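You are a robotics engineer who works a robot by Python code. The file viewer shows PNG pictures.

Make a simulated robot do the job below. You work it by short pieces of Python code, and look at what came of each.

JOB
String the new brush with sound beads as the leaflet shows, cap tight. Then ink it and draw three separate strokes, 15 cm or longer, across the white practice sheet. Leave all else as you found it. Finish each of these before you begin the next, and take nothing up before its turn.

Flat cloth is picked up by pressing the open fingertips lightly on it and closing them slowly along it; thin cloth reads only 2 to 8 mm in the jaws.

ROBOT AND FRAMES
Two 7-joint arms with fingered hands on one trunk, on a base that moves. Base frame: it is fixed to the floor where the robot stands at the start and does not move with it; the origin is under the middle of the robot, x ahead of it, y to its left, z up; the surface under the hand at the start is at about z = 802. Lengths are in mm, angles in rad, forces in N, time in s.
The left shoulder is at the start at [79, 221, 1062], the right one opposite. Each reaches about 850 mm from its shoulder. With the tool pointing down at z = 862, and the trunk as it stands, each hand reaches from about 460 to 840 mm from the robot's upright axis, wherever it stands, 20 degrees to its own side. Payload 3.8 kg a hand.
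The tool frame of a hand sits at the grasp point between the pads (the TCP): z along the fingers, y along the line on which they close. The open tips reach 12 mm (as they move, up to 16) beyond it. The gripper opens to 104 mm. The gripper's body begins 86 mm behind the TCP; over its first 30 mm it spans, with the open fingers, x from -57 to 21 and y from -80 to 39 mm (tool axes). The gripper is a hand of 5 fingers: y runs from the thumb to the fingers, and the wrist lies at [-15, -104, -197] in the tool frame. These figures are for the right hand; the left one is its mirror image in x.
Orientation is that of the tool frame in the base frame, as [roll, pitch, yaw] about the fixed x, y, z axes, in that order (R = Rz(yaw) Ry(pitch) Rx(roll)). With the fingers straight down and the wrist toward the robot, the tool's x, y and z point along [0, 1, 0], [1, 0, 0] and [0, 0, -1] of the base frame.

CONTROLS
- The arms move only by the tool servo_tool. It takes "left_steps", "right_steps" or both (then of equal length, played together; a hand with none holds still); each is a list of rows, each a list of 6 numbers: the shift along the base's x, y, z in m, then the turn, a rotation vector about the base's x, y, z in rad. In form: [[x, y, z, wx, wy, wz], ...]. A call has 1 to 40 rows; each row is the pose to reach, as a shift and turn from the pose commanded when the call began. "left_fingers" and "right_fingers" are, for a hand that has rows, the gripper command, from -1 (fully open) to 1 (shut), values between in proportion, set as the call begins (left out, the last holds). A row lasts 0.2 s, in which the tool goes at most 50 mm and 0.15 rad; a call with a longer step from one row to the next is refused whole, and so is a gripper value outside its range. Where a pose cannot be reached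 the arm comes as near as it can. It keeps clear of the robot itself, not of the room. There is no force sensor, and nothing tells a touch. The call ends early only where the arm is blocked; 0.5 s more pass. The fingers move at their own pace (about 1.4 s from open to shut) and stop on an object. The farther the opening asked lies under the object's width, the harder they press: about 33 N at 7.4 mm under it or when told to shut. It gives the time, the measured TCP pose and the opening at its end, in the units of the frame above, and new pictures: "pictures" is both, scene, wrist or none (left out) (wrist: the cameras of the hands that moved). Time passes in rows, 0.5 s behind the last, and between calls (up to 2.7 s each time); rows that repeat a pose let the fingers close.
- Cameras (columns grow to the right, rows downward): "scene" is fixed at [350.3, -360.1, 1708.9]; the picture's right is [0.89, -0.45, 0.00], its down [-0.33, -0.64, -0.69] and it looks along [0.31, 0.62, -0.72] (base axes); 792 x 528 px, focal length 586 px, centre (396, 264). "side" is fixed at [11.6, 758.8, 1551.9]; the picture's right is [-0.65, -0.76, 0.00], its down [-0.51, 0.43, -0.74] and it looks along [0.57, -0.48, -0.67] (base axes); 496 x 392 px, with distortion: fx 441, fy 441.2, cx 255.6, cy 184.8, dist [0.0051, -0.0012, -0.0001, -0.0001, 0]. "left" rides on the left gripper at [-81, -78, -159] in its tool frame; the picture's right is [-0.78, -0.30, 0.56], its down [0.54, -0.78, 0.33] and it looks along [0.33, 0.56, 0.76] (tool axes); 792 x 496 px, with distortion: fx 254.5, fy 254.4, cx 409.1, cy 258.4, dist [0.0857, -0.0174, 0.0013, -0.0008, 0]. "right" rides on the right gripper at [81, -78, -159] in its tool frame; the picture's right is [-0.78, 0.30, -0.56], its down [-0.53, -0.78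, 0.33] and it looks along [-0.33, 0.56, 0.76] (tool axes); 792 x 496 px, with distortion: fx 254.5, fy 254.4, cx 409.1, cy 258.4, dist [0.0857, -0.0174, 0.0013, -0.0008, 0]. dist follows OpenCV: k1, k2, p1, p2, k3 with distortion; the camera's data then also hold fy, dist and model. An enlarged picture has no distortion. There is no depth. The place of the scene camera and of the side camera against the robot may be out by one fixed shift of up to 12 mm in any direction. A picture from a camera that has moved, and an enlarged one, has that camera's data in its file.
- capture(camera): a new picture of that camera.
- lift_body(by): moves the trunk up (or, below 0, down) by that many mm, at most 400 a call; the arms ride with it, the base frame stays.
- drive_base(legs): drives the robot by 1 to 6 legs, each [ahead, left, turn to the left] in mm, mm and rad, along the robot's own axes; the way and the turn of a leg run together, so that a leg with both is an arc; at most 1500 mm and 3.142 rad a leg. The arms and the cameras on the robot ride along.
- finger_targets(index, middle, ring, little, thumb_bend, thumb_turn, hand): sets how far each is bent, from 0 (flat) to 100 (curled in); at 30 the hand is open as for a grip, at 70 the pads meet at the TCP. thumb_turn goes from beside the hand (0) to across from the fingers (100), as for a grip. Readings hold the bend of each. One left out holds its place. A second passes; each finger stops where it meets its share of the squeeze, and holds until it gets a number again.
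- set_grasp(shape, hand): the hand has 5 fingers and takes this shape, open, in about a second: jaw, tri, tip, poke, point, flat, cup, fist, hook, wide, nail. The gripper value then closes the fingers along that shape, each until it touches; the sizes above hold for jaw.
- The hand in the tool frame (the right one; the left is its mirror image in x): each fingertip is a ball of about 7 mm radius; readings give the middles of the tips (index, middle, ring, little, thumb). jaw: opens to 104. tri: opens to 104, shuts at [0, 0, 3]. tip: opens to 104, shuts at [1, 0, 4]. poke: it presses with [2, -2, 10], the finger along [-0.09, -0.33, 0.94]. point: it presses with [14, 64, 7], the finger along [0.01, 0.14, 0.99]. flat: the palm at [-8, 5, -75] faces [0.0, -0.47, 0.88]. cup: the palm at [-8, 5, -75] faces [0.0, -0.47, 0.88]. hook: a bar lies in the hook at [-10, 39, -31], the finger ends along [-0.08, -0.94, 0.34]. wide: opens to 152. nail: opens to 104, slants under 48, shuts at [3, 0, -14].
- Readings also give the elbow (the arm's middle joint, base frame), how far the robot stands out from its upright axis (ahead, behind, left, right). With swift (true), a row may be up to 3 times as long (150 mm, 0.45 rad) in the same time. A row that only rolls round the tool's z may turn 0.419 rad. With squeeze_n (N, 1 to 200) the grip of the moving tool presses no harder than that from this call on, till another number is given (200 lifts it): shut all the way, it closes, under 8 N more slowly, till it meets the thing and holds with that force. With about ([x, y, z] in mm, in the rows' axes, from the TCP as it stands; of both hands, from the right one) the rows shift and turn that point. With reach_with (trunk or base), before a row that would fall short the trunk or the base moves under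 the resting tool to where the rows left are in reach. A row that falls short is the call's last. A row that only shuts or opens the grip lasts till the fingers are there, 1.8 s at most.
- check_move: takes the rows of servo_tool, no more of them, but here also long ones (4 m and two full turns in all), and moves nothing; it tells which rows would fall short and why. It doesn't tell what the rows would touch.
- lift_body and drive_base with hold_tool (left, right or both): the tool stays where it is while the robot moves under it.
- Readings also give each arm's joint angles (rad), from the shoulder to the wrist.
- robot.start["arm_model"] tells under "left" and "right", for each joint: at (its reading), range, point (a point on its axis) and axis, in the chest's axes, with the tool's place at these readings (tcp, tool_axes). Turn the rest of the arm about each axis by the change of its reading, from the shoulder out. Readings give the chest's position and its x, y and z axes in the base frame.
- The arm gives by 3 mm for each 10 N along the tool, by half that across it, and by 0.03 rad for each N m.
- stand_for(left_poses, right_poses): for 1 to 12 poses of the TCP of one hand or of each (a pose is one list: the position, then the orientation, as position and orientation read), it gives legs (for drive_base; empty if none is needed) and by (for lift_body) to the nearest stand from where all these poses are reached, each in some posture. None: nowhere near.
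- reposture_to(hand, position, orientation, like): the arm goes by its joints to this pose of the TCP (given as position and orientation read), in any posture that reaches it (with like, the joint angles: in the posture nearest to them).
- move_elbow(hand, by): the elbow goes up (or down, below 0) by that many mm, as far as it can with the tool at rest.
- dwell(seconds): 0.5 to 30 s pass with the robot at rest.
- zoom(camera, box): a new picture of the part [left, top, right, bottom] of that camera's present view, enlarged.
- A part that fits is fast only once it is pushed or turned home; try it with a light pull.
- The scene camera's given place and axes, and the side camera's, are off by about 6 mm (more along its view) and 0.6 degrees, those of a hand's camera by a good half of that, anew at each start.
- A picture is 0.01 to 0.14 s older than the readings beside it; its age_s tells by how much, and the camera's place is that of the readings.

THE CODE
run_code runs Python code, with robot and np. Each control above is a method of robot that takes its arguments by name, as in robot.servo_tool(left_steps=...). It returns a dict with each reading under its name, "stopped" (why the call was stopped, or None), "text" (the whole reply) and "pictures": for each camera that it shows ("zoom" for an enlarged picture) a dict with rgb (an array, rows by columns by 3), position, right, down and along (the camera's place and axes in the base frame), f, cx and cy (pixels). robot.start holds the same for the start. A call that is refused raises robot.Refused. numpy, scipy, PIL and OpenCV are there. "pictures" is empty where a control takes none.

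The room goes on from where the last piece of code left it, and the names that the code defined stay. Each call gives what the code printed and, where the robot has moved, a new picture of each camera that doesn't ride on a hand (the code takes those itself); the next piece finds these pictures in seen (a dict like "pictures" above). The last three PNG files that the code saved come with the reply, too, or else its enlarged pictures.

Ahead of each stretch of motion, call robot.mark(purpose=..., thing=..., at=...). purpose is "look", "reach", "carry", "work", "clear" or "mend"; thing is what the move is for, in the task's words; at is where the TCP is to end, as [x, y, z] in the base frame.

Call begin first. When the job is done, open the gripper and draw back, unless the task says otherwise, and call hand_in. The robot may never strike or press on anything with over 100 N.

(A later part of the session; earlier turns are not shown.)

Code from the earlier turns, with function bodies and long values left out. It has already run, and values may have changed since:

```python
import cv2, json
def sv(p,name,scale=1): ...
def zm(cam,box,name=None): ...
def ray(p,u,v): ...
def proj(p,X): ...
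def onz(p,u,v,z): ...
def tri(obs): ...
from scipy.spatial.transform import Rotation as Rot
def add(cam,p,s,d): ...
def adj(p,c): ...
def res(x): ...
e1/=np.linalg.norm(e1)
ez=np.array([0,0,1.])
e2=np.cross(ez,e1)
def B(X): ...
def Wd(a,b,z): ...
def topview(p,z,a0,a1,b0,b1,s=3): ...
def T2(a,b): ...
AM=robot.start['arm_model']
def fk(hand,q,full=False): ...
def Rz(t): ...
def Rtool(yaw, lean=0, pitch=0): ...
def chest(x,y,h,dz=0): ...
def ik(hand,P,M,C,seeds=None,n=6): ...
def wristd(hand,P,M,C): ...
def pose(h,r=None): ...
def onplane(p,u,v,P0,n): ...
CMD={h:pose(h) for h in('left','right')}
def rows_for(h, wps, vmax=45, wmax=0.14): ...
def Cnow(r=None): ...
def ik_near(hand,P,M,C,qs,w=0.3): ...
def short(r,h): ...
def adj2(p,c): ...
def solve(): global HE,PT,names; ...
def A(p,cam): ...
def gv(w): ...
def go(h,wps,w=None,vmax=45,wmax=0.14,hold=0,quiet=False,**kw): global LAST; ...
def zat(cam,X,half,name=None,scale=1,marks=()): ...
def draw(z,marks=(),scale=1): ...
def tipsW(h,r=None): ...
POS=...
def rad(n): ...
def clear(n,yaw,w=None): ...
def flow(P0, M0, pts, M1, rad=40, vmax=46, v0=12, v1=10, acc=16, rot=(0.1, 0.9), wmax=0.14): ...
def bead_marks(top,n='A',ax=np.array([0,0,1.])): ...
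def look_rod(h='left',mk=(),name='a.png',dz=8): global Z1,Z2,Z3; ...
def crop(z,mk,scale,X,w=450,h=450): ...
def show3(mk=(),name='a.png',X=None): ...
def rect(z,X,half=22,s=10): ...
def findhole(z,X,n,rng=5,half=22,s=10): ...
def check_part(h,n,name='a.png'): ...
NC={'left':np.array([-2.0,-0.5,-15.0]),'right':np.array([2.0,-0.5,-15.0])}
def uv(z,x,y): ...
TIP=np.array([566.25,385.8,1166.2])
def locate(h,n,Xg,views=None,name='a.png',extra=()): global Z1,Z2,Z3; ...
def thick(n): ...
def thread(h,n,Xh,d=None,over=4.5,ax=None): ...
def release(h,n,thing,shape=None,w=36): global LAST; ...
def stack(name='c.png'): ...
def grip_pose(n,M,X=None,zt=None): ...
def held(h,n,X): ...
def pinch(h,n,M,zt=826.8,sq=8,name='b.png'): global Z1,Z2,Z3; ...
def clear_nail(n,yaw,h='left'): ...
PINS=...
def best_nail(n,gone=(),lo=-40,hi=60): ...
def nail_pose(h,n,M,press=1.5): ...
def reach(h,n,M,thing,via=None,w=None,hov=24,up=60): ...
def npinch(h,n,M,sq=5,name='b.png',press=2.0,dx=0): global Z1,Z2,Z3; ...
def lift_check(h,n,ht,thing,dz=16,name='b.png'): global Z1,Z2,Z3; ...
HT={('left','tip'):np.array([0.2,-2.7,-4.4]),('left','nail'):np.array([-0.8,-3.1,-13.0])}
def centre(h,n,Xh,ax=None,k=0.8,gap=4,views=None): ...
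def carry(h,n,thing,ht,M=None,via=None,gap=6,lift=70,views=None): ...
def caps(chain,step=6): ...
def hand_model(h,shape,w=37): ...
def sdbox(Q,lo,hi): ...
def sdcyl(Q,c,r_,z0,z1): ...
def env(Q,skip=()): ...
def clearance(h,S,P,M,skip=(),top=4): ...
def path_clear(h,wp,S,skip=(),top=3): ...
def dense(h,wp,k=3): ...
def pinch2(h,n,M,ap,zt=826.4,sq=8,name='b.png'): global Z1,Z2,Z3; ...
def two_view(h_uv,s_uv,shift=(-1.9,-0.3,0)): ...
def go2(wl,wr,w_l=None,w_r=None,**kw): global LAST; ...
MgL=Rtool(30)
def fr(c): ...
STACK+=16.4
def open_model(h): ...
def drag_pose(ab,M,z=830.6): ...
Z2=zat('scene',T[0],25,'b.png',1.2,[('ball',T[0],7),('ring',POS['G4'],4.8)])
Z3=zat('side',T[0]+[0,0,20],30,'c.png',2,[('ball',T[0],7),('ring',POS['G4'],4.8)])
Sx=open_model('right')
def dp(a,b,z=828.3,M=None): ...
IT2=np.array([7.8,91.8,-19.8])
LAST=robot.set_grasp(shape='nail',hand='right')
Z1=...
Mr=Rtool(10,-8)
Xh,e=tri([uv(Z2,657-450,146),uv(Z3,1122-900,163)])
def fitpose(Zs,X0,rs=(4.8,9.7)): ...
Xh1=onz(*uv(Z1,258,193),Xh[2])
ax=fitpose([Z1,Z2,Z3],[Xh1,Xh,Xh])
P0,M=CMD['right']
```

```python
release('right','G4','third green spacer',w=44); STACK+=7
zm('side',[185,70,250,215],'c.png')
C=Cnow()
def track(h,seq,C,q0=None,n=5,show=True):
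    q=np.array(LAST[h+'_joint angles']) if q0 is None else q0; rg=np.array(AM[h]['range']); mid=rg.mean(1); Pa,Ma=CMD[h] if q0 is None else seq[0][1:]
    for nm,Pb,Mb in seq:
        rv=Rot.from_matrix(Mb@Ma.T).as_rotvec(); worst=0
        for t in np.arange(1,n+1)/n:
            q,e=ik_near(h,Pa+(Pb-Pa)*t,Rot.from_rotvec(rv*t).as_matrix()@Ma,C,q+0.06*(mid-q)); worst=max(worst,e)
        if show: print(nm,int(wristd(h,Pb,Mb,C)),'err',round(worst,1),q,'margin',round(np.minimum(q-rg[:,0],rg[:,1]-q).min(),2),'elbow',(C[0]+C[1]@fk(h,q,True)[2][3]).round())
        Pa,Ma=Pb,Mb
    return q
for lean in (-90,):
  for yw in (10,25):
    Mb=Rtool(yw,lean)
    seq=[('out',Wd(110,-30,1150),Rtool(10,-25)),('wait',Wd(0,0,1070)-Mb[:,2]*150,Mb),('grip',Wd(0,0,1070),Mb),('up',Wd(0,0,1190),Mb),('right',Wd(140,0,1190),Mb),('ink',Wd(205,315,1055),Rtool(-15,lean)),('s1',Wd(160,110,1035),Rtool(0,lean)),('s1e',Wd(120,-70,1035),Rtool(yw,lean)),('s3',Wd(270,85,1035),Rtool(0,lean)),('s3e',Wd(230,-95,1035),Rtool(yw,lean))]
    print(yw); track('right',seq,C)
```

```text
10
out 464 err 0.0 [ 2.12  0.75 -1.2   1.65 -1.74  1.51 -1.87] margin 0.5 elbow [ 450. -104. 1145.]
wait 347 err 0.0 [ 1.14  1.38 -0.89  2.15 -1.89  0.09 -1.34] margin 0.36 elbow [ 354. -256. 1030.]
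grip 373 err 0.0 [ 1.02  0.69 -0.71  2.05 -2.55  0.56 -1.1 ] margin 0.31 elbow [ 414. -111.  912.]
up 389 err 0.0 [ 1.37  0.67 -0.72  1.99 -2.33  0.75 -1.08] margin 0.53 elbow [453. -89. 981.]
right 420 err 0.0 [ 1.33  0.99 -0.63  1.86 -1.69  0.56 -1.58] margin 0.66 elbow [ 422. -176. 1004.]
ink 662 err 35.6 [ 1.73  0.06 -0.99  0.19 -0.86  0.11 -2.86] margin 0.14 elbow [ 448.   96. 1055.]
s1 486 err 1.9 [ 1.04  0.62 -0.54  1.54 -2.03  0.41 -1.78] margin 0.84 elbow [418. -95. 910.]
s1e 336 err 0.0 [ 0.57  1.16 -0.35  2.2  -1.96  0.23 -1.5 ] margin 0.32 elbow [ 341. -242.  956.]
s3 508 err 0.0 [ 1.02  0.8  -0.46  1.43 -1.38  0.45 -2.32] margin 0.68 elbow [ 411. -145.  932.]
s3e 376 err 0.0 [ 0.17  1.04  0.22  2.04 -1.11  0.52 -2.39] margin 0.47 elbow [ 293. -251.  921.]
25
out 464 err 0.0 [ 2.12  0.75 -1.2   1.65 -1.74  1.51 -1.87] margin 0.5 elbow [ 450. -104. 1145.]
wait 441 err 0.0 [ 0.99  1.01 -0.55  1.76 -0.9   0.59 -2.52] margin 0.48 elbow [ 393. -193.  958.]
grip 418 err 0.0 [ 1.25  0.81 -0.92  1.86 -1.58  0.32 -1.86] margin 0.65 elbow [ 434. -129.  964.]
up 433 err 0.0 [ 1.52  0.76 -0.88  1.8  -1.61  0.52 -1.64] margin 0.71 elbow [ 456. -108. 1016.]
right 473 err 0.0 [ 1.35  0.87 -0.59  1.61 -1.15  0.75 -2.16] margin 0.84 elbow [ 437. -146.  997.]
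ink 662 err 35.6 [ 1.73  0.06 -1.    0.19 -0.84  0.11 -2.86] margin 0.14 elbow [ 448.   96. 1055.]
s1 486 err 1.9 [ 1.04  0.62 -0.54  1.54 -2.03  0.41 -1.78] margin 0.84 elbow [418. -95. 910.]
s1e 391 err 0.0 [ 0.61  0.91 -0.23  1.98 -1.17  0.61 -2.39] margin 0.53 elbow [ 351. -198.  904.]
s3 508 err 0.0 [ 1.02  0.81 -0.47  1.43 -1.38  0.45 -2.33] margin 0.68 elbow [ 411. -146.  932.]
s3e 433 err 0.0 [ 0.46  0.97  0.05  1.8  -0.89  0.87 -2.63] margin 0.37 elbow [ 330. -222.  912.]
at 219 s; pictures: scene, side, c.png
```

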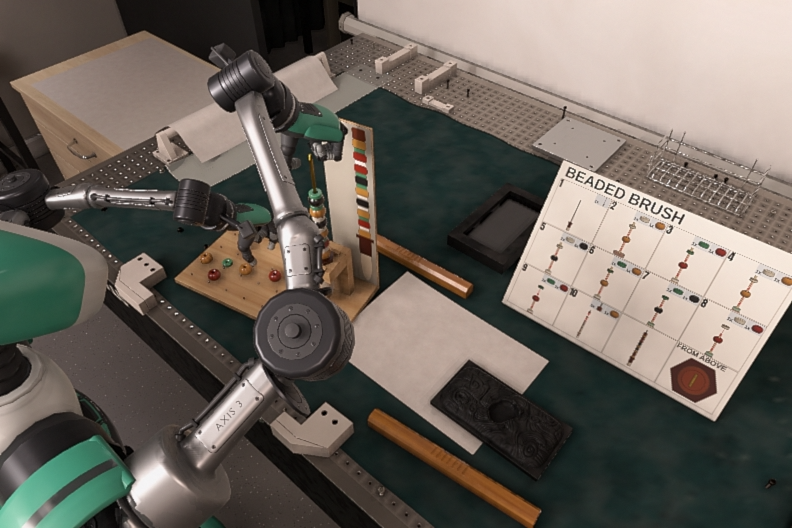

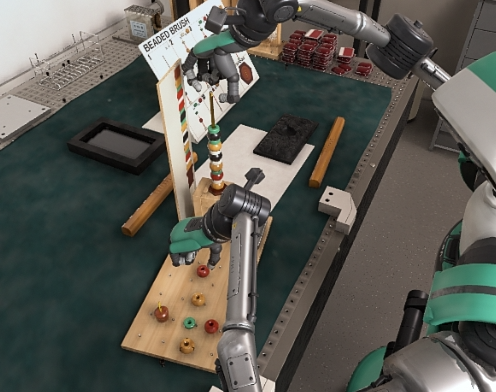

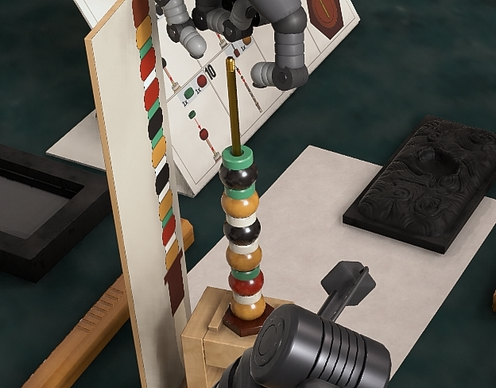

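```python
import inspect
print(CMD, POS, STACK)
p=robot.capture(camera='scene')
from PIL import Image
Image.fromarray(p['pictures']['scene']['rgb']).save('a.png')
p=robot.capture(camera='side')
Image.fromarray(p['pictures']['side']['rgb']).save('b.png')
```

```text
{'left': (array([478.53, 506.94, 884.6 ]), array([[-0.5 ,  0.87,  0.  ],
       [ 0.87,  0.5 ,  0.  ],
       [ 0.  ,  0.  , -1.  ]])), 'right': (array([ 572.27,  385.59, 1149.79]), array([[-0.17,  0.98, -0.02],
       [ 0.98,  0.17,  0.14],
       [ 0.14,  0.  , -0.99]]))} {'Ac': array([375.12, 605.63, 834.77]), 'G2': array([412.4 , 575.74, 825.44]), 'W4': array([544.06, 413.55, 825.47]), 'cap': array([458.46, 605.56, 839.51]), 'R2': array([489.  , 489.96, 834.76]), 'R1': array([378.31, 549.91, 834.77]), 'A1': array([440.39, 536.06, 834.77])} 1084.9
at 219 s; pictures: a.png, b.png
```

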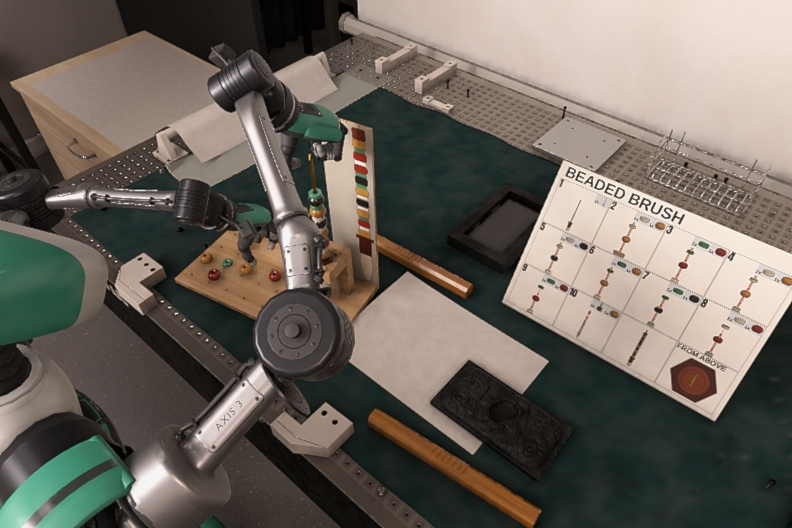

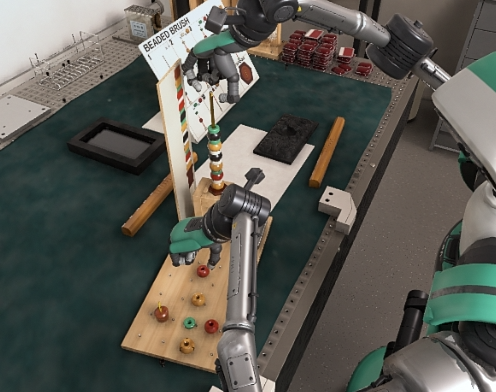

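```python
Mb=Rtool(15,-90); Pw=Wd(0,0,1075)-Mb[:,2]*165
P0,M0=CMD['right']; sd=-M0[:,0].copy(); sd[2]=0; sd/=np.linalg.norm(sd)
wr=flow(P0,M0,[P0+sd*75+[0,0,6],Pw],Mb,rad=50,rot=(0.12,1.0))
print(len(wr),B(Pw),path_clear('right',wr,hand_model('right','nail',44),skip=('rod',)))
print(robot.check_move(right_steps=rows_for('right',wr))['text'])
C=Cnow()
q=track('right',[('mid',wr[len(wr)//2][0],wr[len(wr)//2][1]),('wait',Pw,Mb),('grip',Wd(0,0,1070),Mb)],C)
print([(y,round(clear('R2',y),1)) for y in range(0,65,5)])
Pg=grip_pose('R2',MgL); print(Pg,B(Pg))
P0,M0=CMD['left']
wl=flow(P0,M0,[Pg+[0,0,42],Pg+[0,0,24]],MgL,rad=15,v0=8,v1=6,acc=6)
print(len(wl),path_clear('left',wl+[(Pg,MgL)],hand_model('left','tip',37),skip=('R2',)))
```

```text
13 [ 155.51  -55.15 1075.  ] [(15.9, 0, 'thumb', 'rod'), (26.3, 1, 'thumb', 'rod'), (38.4, 2, 'index', 'card')]
every row is in reach
right fingertips at the last pose, as now bent (base frame): [[640.0, 221.0, 1076.0], [617.0, 180.0, 1067.0], [616.0, 171.0, 1050.0], [615.0, 165.0, 1038.0], [583.0, 205.0, 1076.0]]
mid 418 err 0.0 [ 1.85  0.95 -1.05  1.87 -1.7   1.15 -1.71] margin 0.65 elbow [ 440. -155. 1087.]
wait 381 err 0.0 [ 0.85  1.25 -0.51  2.02 -1.03  0.3  -2.28] margin 0.49 elbow [ 359. -243.  992.]
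grip 387 err 0.0 [ 1.03  0.69 -0.69  2.   -2.29  0.5  -1.33] margin 0.52 elbow [ 415. -112.  915.]
[(0, np.float64(-2.6)), (5, np.float64(-1.5)), (10, np.float64(0.3)), (15, np.float64(2.5)), (20, np.float64(4.9)), (25, np.float64(7.4)), (30, np.float64(10.0)), (35, np.float64(12.5)), (40, np.float64(10.7)), (45, np.float64(9.0)), (50, np.float64(7.1)), (55, np.float64(4.9)), (60, np.float64(2.7))]
[489.86 490.46 829.6 ] [-129.27   -3.6   829.6 ]
4 [(33.1, 4, 'curl', 'board'), (46.7, 3, 'thumb', 'A1'), (48.5, 2, 'thumb', 'A1')]
at 219 s; pictures: scene, side
```

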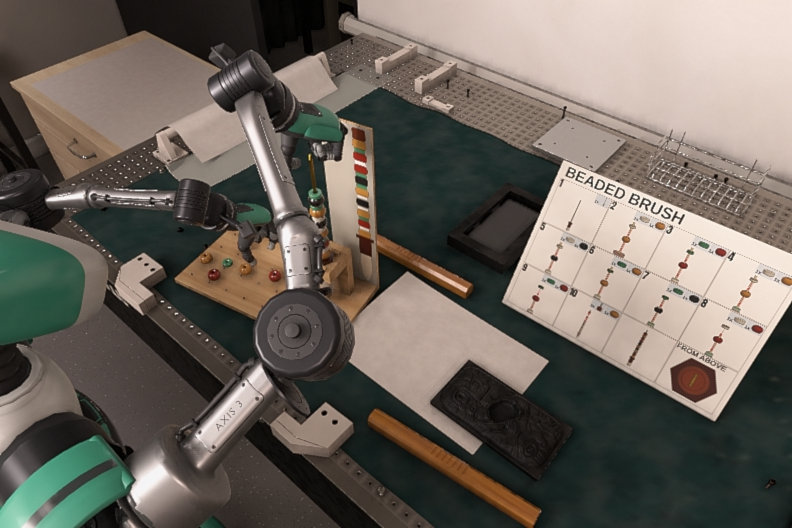

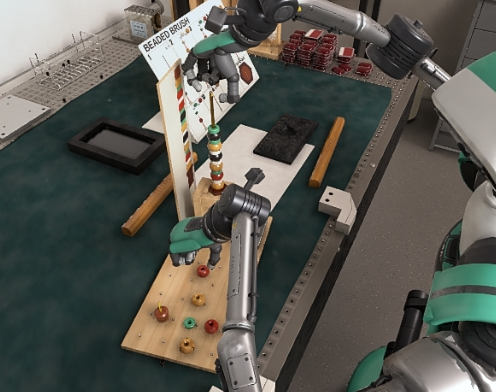

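```python
robot.mark(purpose='clear',thing='green spacer on the brush',at=[float(x) for x in Pw])
go('right',wr)
robot.mark(purpose='reach',thing='red bead',at=[float(x) for x in Pg])
go('left',wl,w=37)
X1,X2=check_part('left','R2')
stack('b.png')
```

```text
right t 222.4 B [ 155.08  -57.05 1075.9 ] W [ 607.   225.9 1075.9] open 43.8 tips [0.1, 28.6, -13.5] [1.1, -30.0, -15.0] q [0.984, 1.314, -0.67, 2.033, -0.866, 0.237, -2.391] stop None
left t 223.5 B [-127.35   -3.91  852.9 ] W [490.7 488.7 852.9] open 39.0 tips [0.2, 25.8, 4.4] [-0.2, -27.2, 2.8] q [1.581, 0.846, -1.353, 2.005, 0.833, -1.477, 1.269] stop None
R2 hand cam shift [ 1.4 -1.8  0. ] 1.47  scene [-0.1  0.3  0. ] 1.45
at 224 s; pictures: scene, side, a.png, b.png
```

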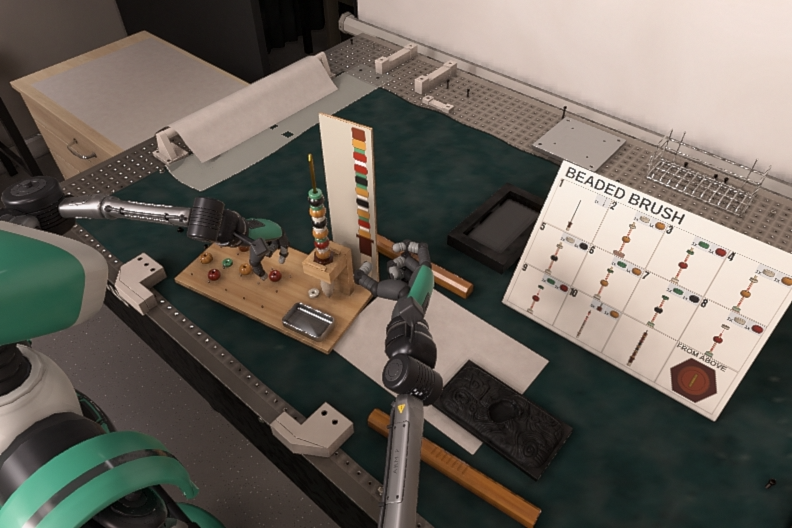

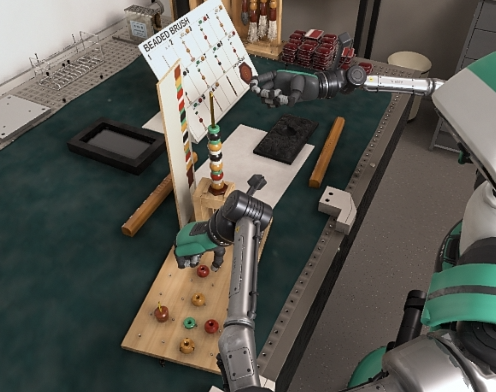

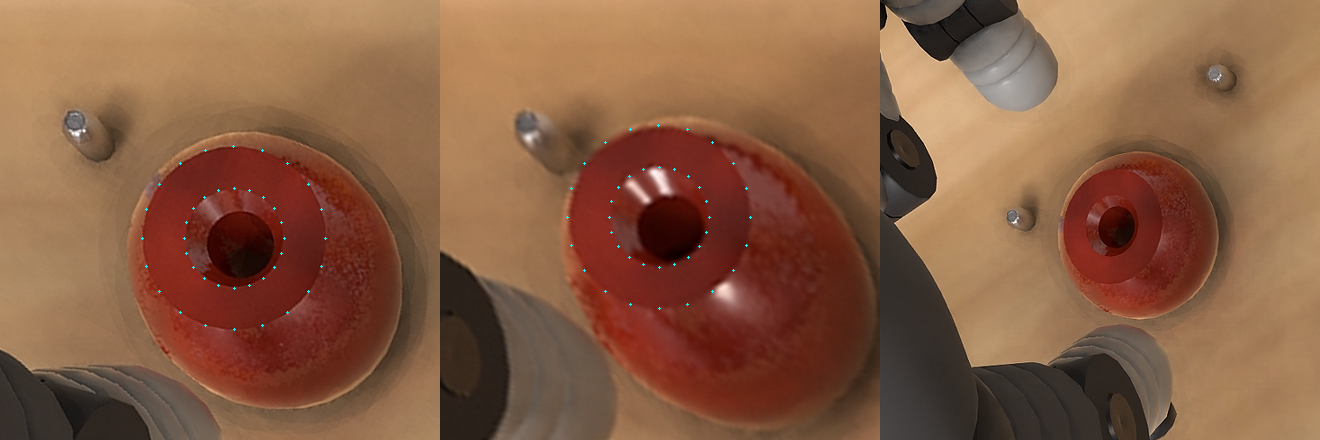

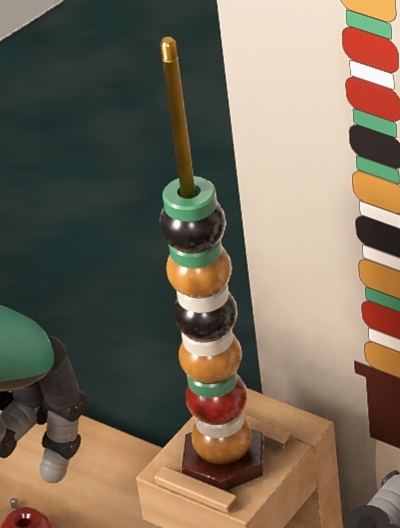

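```python
z=robot.zoom(camera='scene',box=[535,155,715,275])['pictures']['zoom']; Image.fromarray(z['rgb']).save('a.png')
z=robot.zoom(camera='scene',box=[540,285,760,425])['pictures']['zoom']; Image.fromarray(z['rgb']).save('c.png')
ht=pinch('left','R2',MgL,zt=826.2)
```

```text
down [ 0.95 -0.94  0.  ]
left t 226.5 B [-129.42   -3.21  829.2 ] W [490.1 490.8 829.2] open 24.9 tips [-0.2, 18.4, 4.5] [0.2, -17.8, 1.7] q [1.539, 0.85, -1.374, 2.0, 0.784, -1.44, 1.285] stop None
in tool [-1.59 -0.25 -5.56] 1.48
at 226 s; pictures: scene, side, a.png, c.png, b.png
```

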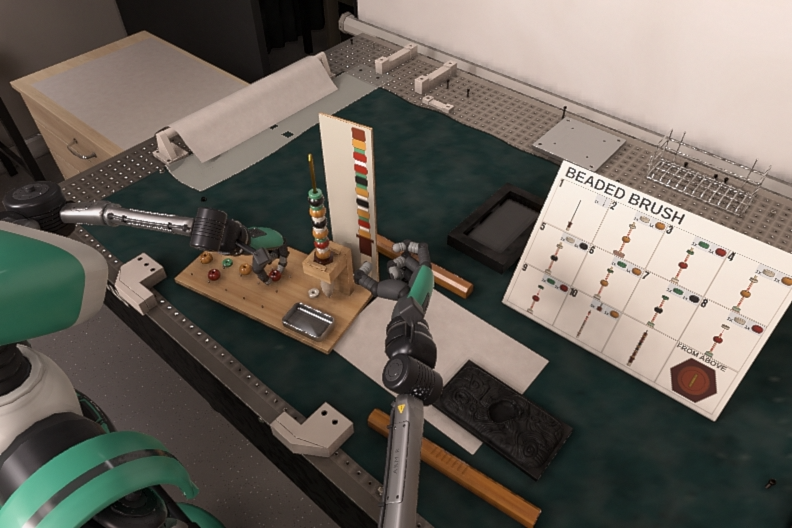

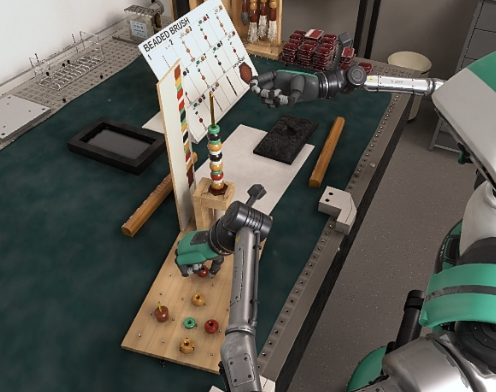

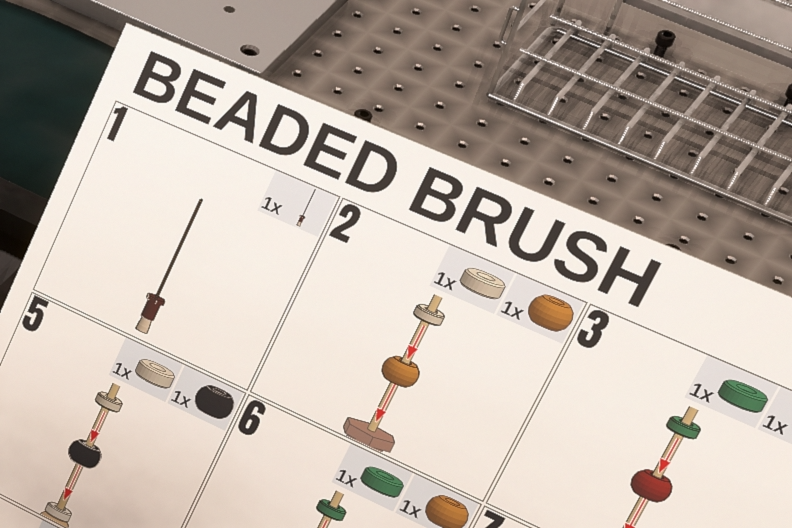

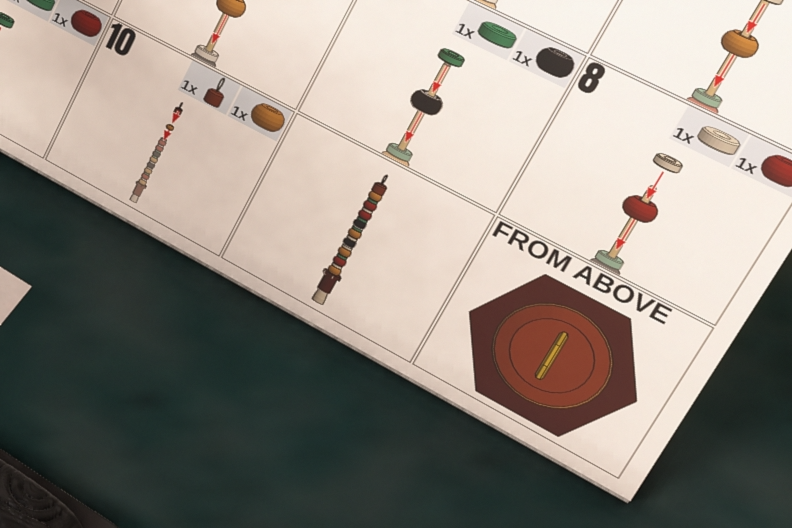

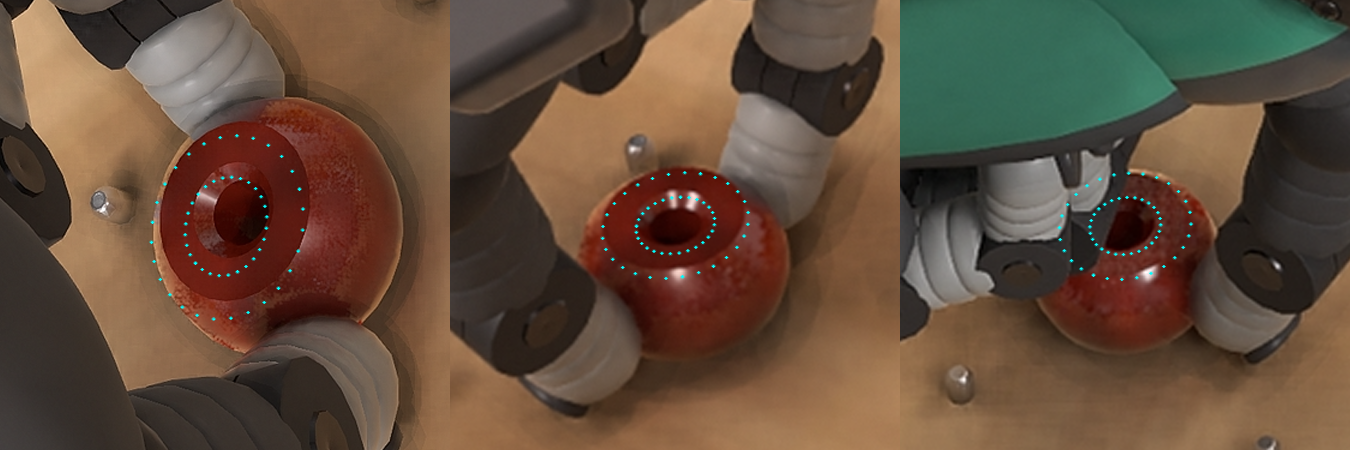

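```python
Xh,ax=carry('left','R2','red bead',np.array(HT[('left','tip')]))
```

```text
left t 229.6 B [   0.92    2.4  1185.4 ] W [ 568.6  386.6 1185.4] open 24.9 tips [-0.2, 18.4, 4.5] [0.2, -17.8, 1.7] q [2.22, 0.218, -1.133, 1.15, 1.239, -1.754, 0.742] stop None
hole-tip [ 0.79  1.29 23.87] [0.05, 0.05] all [ 1.4   0.85 23.71] [0.83, 0.77, 0.19] tool [ 0.9  -1.36 -4.67] axis [0. 0. 1.] arm err [-0.31  0.29  1.2 ]
at 230 s; pictures: scene, side, a.png
```

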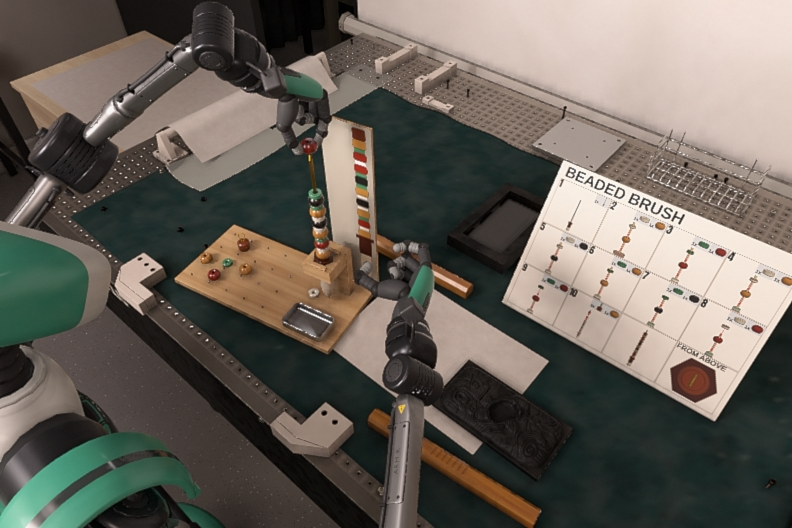

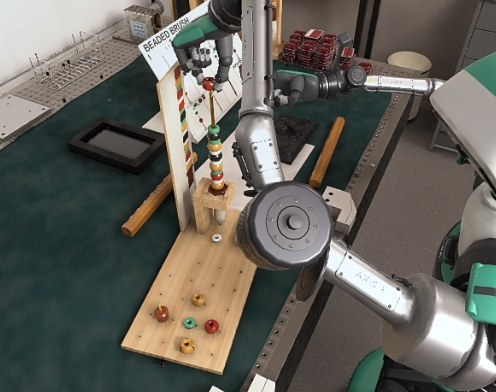

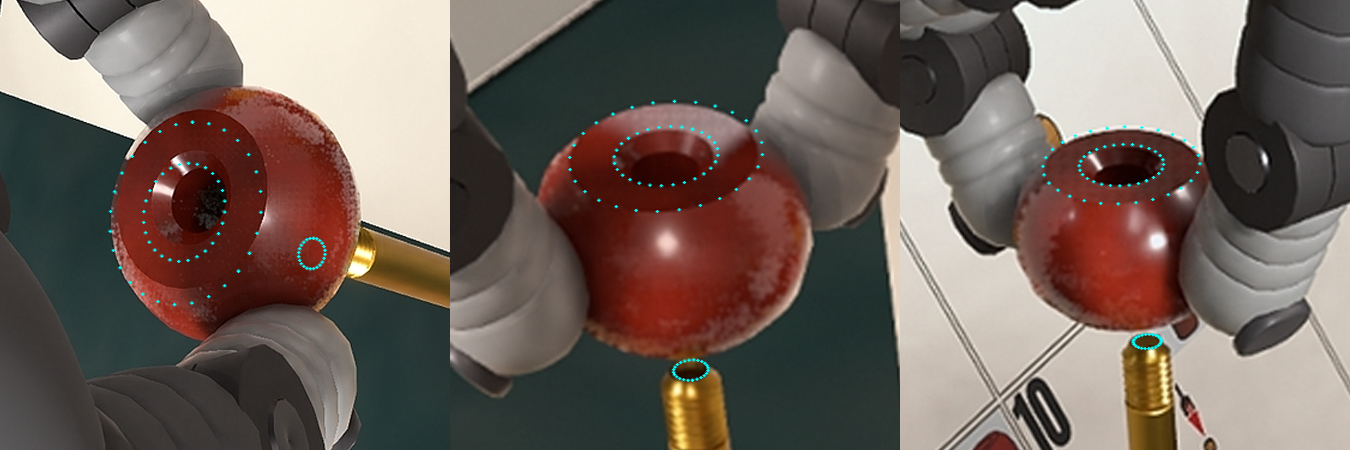

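```python
thread('left','R2',Xh,d=(TIP-Xh)[:2]-[0.7,0],over=3)
```

```text
left t 231.5 B [   2.39    0.3  1158.5 ] W [ 567.7  384.2 1158.5] open 24.9 tips [-0.2, 18.4, 4.5] [0.2, -17.8, 1.7] q [2.161, 0.26, -1.138, 1.258, 1.223, -1.74, 0.798] stop None
at 232 s; pictures: scene, side, a.png
```

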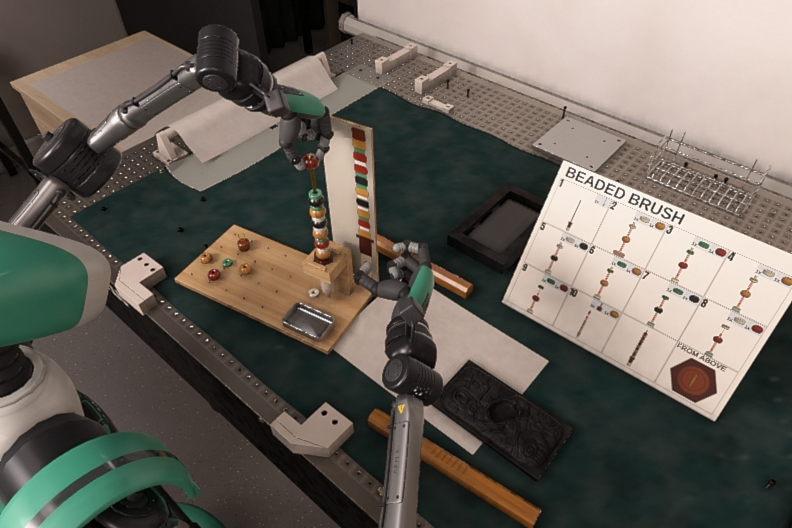

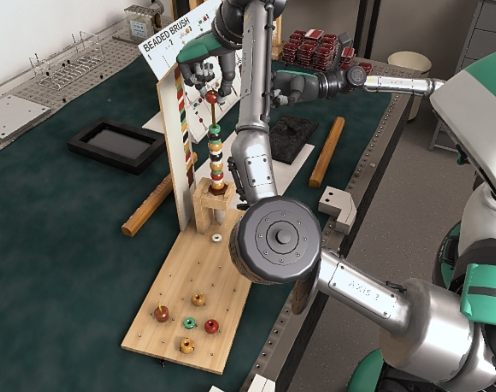

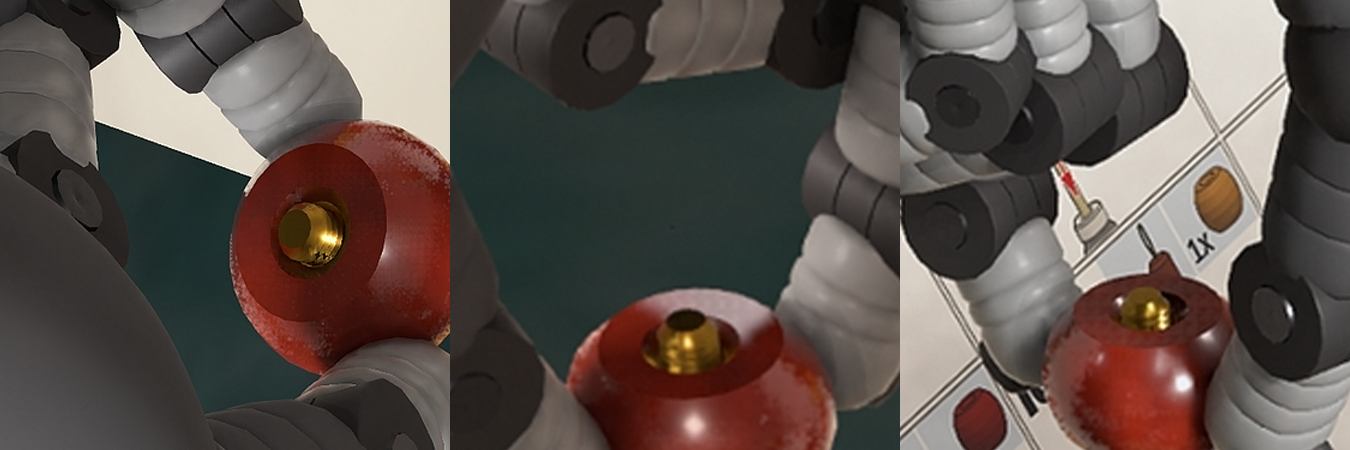

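```python
S=hand_model('left','nail',31)
print(NC, [p for p in PINS if abs(p[0]+35)<70])
for lean in (0,3,5,7,9,12,16):
    out=[]
    for yaw in range(-50,60,4):
        M=Rtool(yaw,lean); P=nail_pose('left','W4',M,4)
        c=clearance('left',S,P,M,skip=('W4','R2'),top=3)
        out.append((c[0][0],yaw,c))
    out.sort(reverse=True); print(lean,out[0][1:], out[1][1:])
z=zat('scene',POS['W4']+[0,0,30],50,'a.png')
z=zat('side',POS['W4']+[0,0,30],45,'b.png')
```

```text
{'left': array([ -2. ,  -0.5, -15. ]), 'right': array([  2. ,  -0.5, -15. ])} []
0 (-14, [(-9.5, 'curl', 'post'), (-9.2, 'palm', 'hair'), (-8.6, 'index', 'post')]) (-18, [(-10.5, 'palm', 'hair'), (-8.9, 'curl', 'post'), (-7.1, 'index', 'hair')])
3 (26, [(-9.7, 'index', 'post'), (-9.6, 'thumb', 'tray'), (-5.2, 'palm', 'block')]) (-22, [(-10.2, 'curl', 'post'), (-9.0, 'palm', 'hair'), (-6.2, 'index', 'hair')])
5 (26, [(-9.4, 'thumb', 'tray'), (-8.6, 'index', 'post'), (-2.4, 'palm', 'post')]) (-22, [(-10.9, 'curl', 'post'), (-7.0, 'palm', 'hair'), (-6.4, 'palm', 'post')])
7 (26, [(-9.3, 'thumb', 'tray'), (-7.8, 'index', 'post'), (-2.0, 'palm', 'post')]) (22, [(-11.0, 'index', 'post'), (-6.1, 'thumb', 'tray'), (-2.4, 'palm', 'post')])
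9 (26, [(-9.2, 'thumb', 'tray'), (-7.3, 'index', 'post'), (-1.2, 'palm', 'post')]) (22, [(-10.3, 'index', 'post'), (-6.0, 'thumb', 'tray'), (-2.1, 'palm', 'post')])
12 (26, [(-9.0, 'thumb', 'tray'), (-7.0, 'index', 'post'), (0.4, 'palm', 'post')]) (22, [(-9.7, 'index', 'post'), (-5.8, 'thumb', 'tray'), (-0.9, 'palm', 'post')])
16 (26, [(-8.8, 'thumb', 'tray'), (-6.5, 'index', 'post'), (3.3, 'palm', 'post')]) (22, [(-9.2, 'index', 'post'), (-5.6, 'thumb', 'tray'), (1.6, 'palm', 'post')])
at 232 s; pictures: a.png, b.png
```

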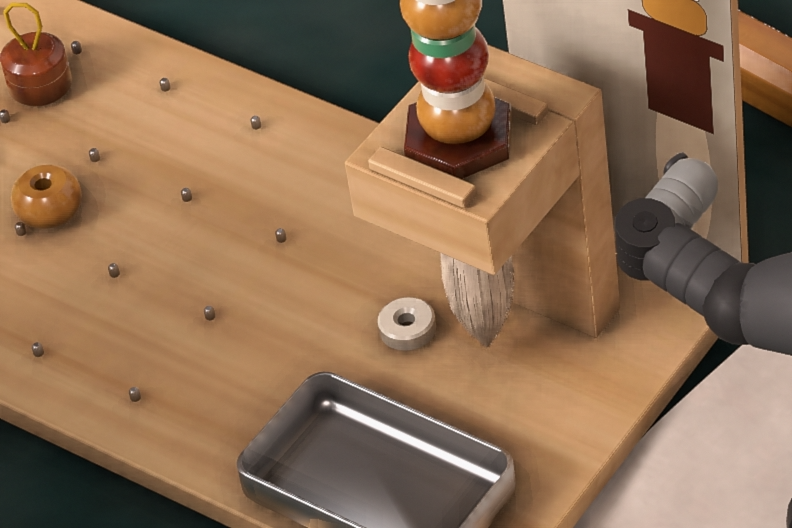

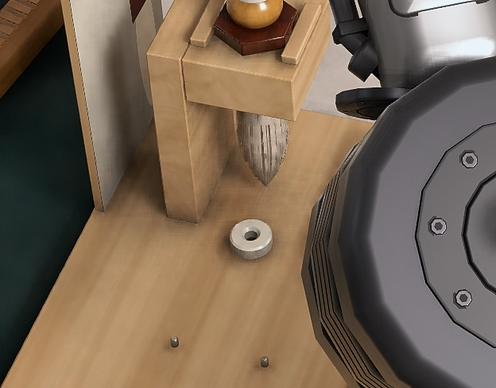

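```python
robot.mark(purpose='clear',thing='red bead',at=[float(x) for x in CMD['left'][0]])
go('left',[CMD['left']],w=38,squeeze_n=200,quiet=True); POS.pop('R2'); STACK+=16.4
stack('a.png')
IL=IT2*[-1,1,1]
SL={k:v*[-1,1,1,1] for k,v in Sx.items()}
SL['index']=np.array(caps([((*IL,),7.3),((-6,62,-44),9.5),((-4,30,-72),12)]))
So=open_model('left')
for yw in (0,8,15,22):
    Md=Rtool(yw,0,-14)
    def dl(a,b,z): return Wd(a,b,z)-Md@IL
    print(yw,clearance('left',SL,dl(-35.2,-2.5,827),Md,skip=('W4',)),clearance('left',SL,dl(-68,-12,827),Md,skip=('W4',)),clearance('left',So,dl(-35.2,-2.5,855),Md))
Md=Rtool(8,0,-14)
P0,M0=CMD['left']; sd=M0[:,0].copy(); sd[2]=0
Phv=dl(-37,-4,853)
wp=flow(P0,M0,[P0+sd*70+[0,0,6],Phv+[0,0,110]-25*e1,Phv],Md,rad=45)
print(len(wp),path_clear('left',dense('left',wp),So))
print(robot.check_move(left_steps=rows_for('left',wp+[(dl(-35.2,-2.5,827),Md),(dl(-68,-12,827),Md)]))['text'])
sv0=POS['W4'].copy(); POS['W4']=Wd(-68,-12,sv0[2])
for yw in (10,15,20,25,30): M=Rtool(yw); print(yw,clear_nail('W4',yw),clearance('left',hand_model('left','nail',31),nail_pose('left','W4',M,4),M,skip=('W4',)))
POS['W4']=sv0
```

```text
0 [(17.2, 'index', 'hair'), (23.9, 'index', 'tray'), (25.8, 'curl', 'board'), (26.7, 'index', 'post')] [(25.8, 'curl', 'board'), (32.7, 'index', 'tray'), (42.4, 'curl', 'A1'), (50.0, 'index', 'hair')] [(19.6, 'index', 'tray'), (25.5, 'index', 'W4'), (25.8, 'index', 'block'), (28.0, 'palm', 'block')]
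8 [(17.2, 'index', 'hair'), (22.3, 'index', 'tray'), (25.8, 'curl', 'board'), (25.8, 'index', 'block')] [(25.8, 'curl', 'board'), (31.3, 'index', 'tray'), (50.0, 'curl', 'A1'), (50.0, 'index', 'hair')] [(14.4, 'index', 'tray'), (22.3, 'index', 'block'), (24.6, 'palm', 'block'), (25.5, 'index', 'W4')]
15 [(17.2, 'index', 'hair'), (21.3, 'index', 'tray'), (23.2, 'index', 'block'), (23.2, 'palm', 'block')] [(25.8, 'curl', 'board'), (29.9, 'index', 'tray'), (50.0, 'index', 'hair'), (50.6, 'index', 'post')] [(10.0, 'index', 'tray'), (19.3, 'index', 'block'), (21.9, 'palm', 'block'), (25.5, 'index', 'W4')]
22 [(17.0, 'index', 'hair'), (20.3, 'curl', 'tray'), (20.7, 'index', 'block'), (20.7, 'index', 'tray')] [(25.8, 'curl', 'board'), (28.5, 'index', 'tray'), (49.6, 'curl', 'tray'), (50.0, 'index', 'hair')] [(5.9, 'index', 'tray'), (16.5, 'index', 'block'), (19.4, 'palm', 'block'), (25.5, 'index', 'W4')]
12 [(4.6, 5, 'index', 'card'), (4.8, 6, 'index', 'card'), (5.0, 7, 'index', 'card')]
every row is in reach
left fingertips at the last pose, as now bent (base frame): [[448.0, 433.0, 820.0], [430.0, 439.0, 878.0], [427.0, 455.0, 887.0], [426.0, 466.0, 893.0], [398.0, 427.0, 834.0]]
10 (np.float64(15.351629320681042), 'IP') [(8.8, 'index', 'post'), (10.8, 'curl', 'board'), (20.6, 'palm', 'block'), (20.9, 'palm', 'post')]
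15 (np.float64(17.868228070305367), 'IP') [(10.8, 'curl', 'board'), (12.7, 'index', 'post'), (21.4, 'palm', 'block'), (21.4, 'palm', 'post')]
20 (np.float64(20.355299132364323), 'IP') [(10.8, 'curl', 'board'), (16.8, 'index', 'post'), (21.9, 'palm', 'block'), (22.1, 'palm', 'post')]
25 (np.float64(22.50860752456624), 'thumb') [(10.8, 'curl', 'board'), (20.6, 'index', 'post'), (22.3, 'palm', 'block'), (22.7, 'thumb', 'tray')]
30 (np.float64(18.995209104923646), 'IP') [(10.8, 'curl', 'board'), (19.0, 'thumb', 'tray'), (22.0, 'palm', 'block'), (23.9, 'index', 'post')]
at 233 s; pictures: scene, side, a.png
```

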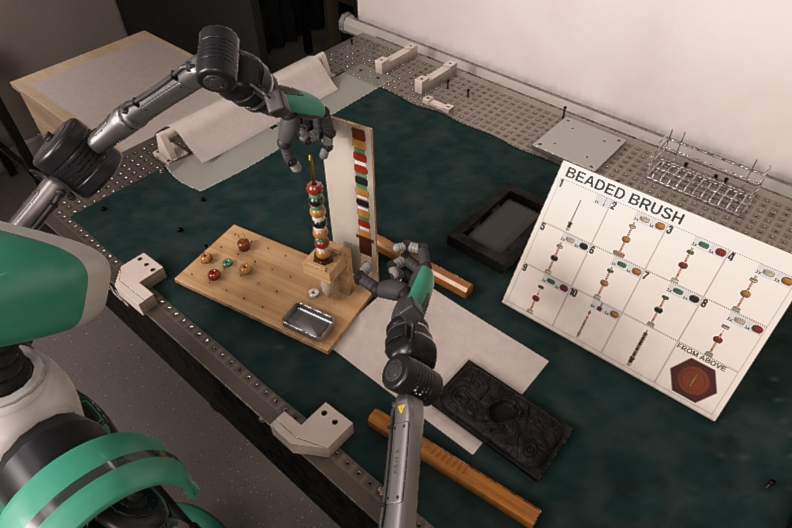

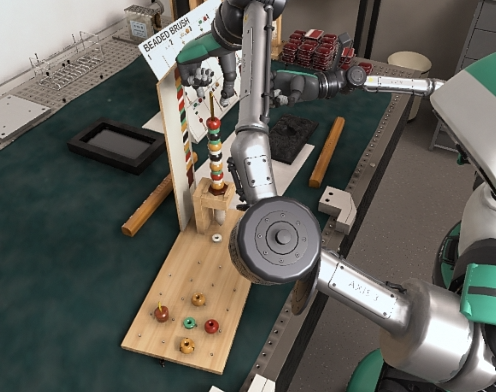

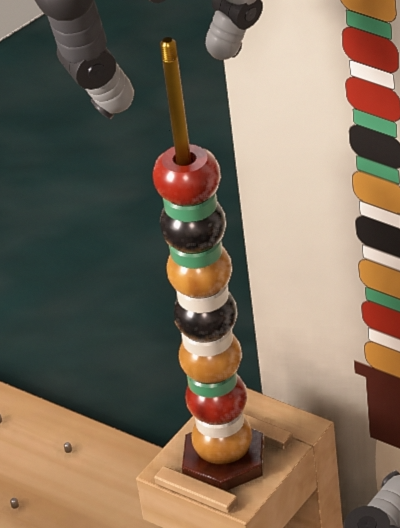

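```python
Md=Rtool(8,0,-14)
P0,M0=CMD['left']
Phv=dl(-37,-4,851)
wp=flow(P0,M0,[P0-e1*75-e2*6+[0,0,6],Phv+[0,0,110]-22*e1,Phv],Md,rad=45)
pc=path_clear('left',dense('left',wp),So); print(pc)
if pc[0][0]>8:
    robot.mark(purpose='reach',thing='white spacer',at=[float(x) for x in dl(-35.2,-2.5,827)])
    go('left',wp,w=104)
    LAST=robot.finger_targets(index=0,hand='left'); short(LAST,'left'); print(LAST['left_bend'])
    X=POS['W4']; Z1=zat('left',X+[0,0,10],42); Z2=zat('scene',X+[0,0,10],30); Z3=zat('side',X+[0,0,10],30)
    P,M=pose('left'); show3(bead_marks(X,'W4')[:2]+[('ring',P+M@IL,7)],'a.png',X+[0,0,10])
    print(B(findhole(Z2,X,'W4')[0]),B(findhole(Z1,X,'W4')[0]))
```

```text
[(14.2, 32, 'index', 'tray'), (15.4, 31, 'index', 'tray'), (16.5, 0, 'index', 'card')]
left t 235.7 B [-86.43 -87.17 852.1 ] W [445.3 407.8 852.1] open 92.4 tips [0.1, 58.5, 2.8] [0.3, -59.9, 1.0] q [1.581, 0.763, -1.302, 2.032, 1.129, -1.515, 0.969] stop None
left t 237.3 B [-86.32 -87.   852.1 ] W [445.5 407.8 852.1] open 138.4 tips [-11.2, 92.6, -19.8] [0.2, -60.3, 1.8] q [1.58, 0.763, -1.302, 2.032, 1.129, -1.513, 0.969] stop None
[5.0, 93.0, 95.0, 96.0, 34.0, 97.0]
[-35.58  -2.04 825.47] [-34.78  -1.84 825.47]
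at 237 s; pictures: scene, side, a.png
```

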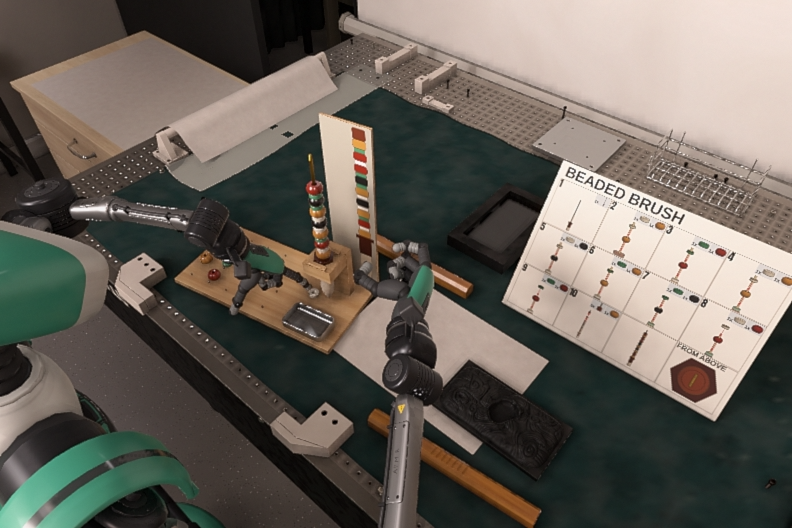

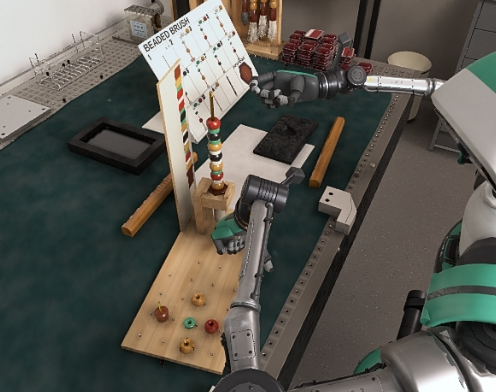

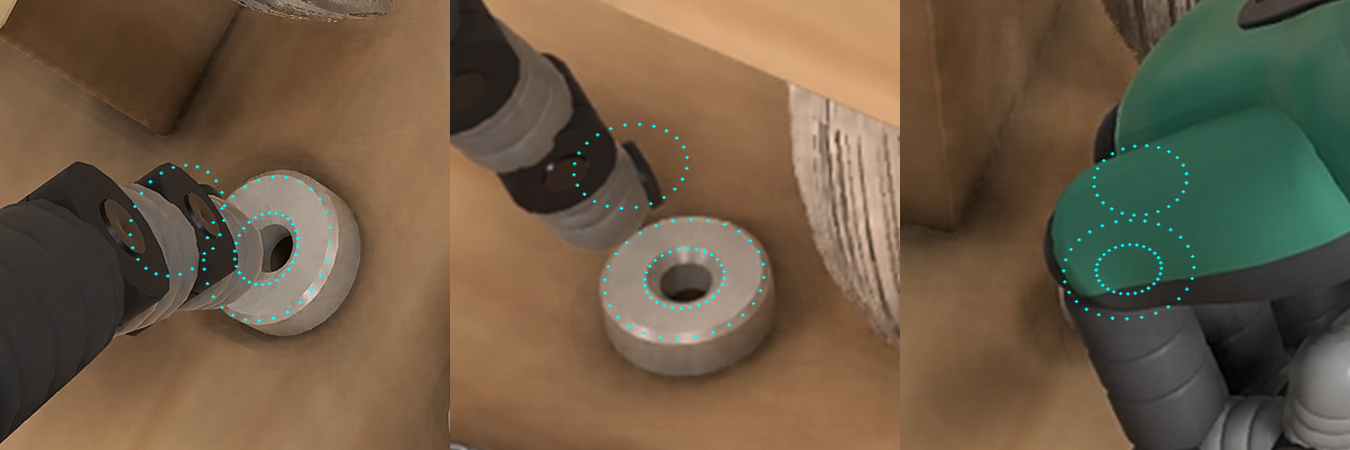

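```python
r=robot.capture(camera='left'); print({k:r[k] for k in r if k.startswith('left_') or k=='clock'})
X=POS['W4']; Z1=zat('left',X+[0,0,10],42); Z2=zat('scene',X+[0,0,10],30); Z3=zat('side',X+[0,0,10],30)
P,M=pose('left'); show3(bead_marks(X,'W4')[:2]+[('ring',P+M@IL,7)],'a.png',X+[0,0,10])
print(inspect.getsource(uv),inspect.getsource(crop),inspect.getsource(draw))
```

```text
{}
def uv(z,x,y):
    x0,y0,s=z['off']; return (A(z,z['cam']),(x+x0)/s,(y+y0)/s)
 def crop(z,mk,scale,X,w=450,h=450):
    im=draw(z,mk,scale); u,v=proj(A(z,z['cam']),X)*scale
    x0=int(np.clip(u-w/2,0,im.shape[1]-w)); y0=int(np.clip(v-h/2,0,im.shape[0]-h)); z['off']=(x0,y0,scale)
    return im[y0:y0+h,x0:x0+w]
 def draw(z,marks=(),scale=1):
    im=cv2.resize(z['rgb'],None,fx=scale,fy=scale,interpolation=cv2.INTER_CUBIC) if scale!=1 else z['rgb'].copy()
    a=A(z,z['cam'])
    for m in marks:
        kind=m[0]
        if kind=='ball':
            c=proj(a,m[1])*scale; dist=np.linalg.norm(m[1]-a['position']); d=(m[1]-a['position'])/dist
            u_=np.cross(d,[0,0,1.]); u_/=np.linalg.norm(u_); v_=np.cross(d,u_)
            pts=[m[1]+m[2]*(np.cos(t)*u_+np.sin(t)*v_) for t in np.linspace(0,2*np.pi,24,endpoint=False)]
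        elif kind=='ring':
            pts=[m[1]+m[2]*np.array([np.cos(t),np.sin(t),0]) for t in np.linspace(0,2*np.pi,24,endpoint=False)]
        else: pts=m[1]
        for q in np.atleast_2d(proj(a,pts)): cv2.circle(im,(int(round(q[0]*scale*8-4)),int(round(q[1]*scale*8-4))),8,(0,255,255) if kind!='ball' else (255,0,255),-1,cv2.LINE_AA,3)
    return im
at 237 s; pictures: a.png
```

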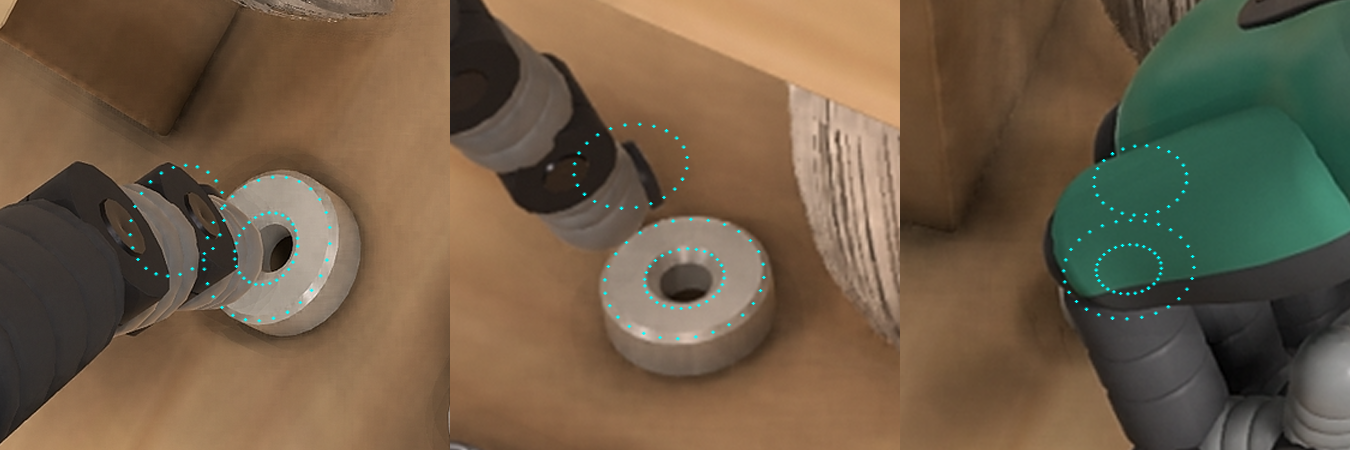

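```python
Xf,e=two_view((226,238),(604,205),shift=(0,0,0)); P,M=pose('left'); print(M.T@(Xf-P),e,B(Xf))
go('left',[(dl(-35.4,-2.3,842),Md,6)]); print(LAST['left_bend'])
X=POS['W4']; Z1=zat('left',X+[0,0,10],42); Z2=zat('scene',X+[0,0,10],30); Z3=zat('side',X+[0,0,10],30)
P,M=pose('left'); show3(bead_marks(X,'W4')[:2]+[('ball',P+M@IL,7)],'a.png',X+[0,0,10])
```

```text
[-12.41  85.54 -18.72] [0.42, 0.42] [-36.09 -14.24 849.79]
left t 238.2 B [-83.51 -83.1  843.6 ] W [450.3 407.7 843.6] open 143.2 tips [-11.8, 95.7, -24.6] [0.2, -60.3, 1.8] q [1.567, 0.75, -1.312, 2.012, 1.108, -1.499, 0.967] stop None
[1.0, 93.0, 95.0, 96.0, 34.0, 97.0]
at 238 s; pictures: scene, side, a.png
```

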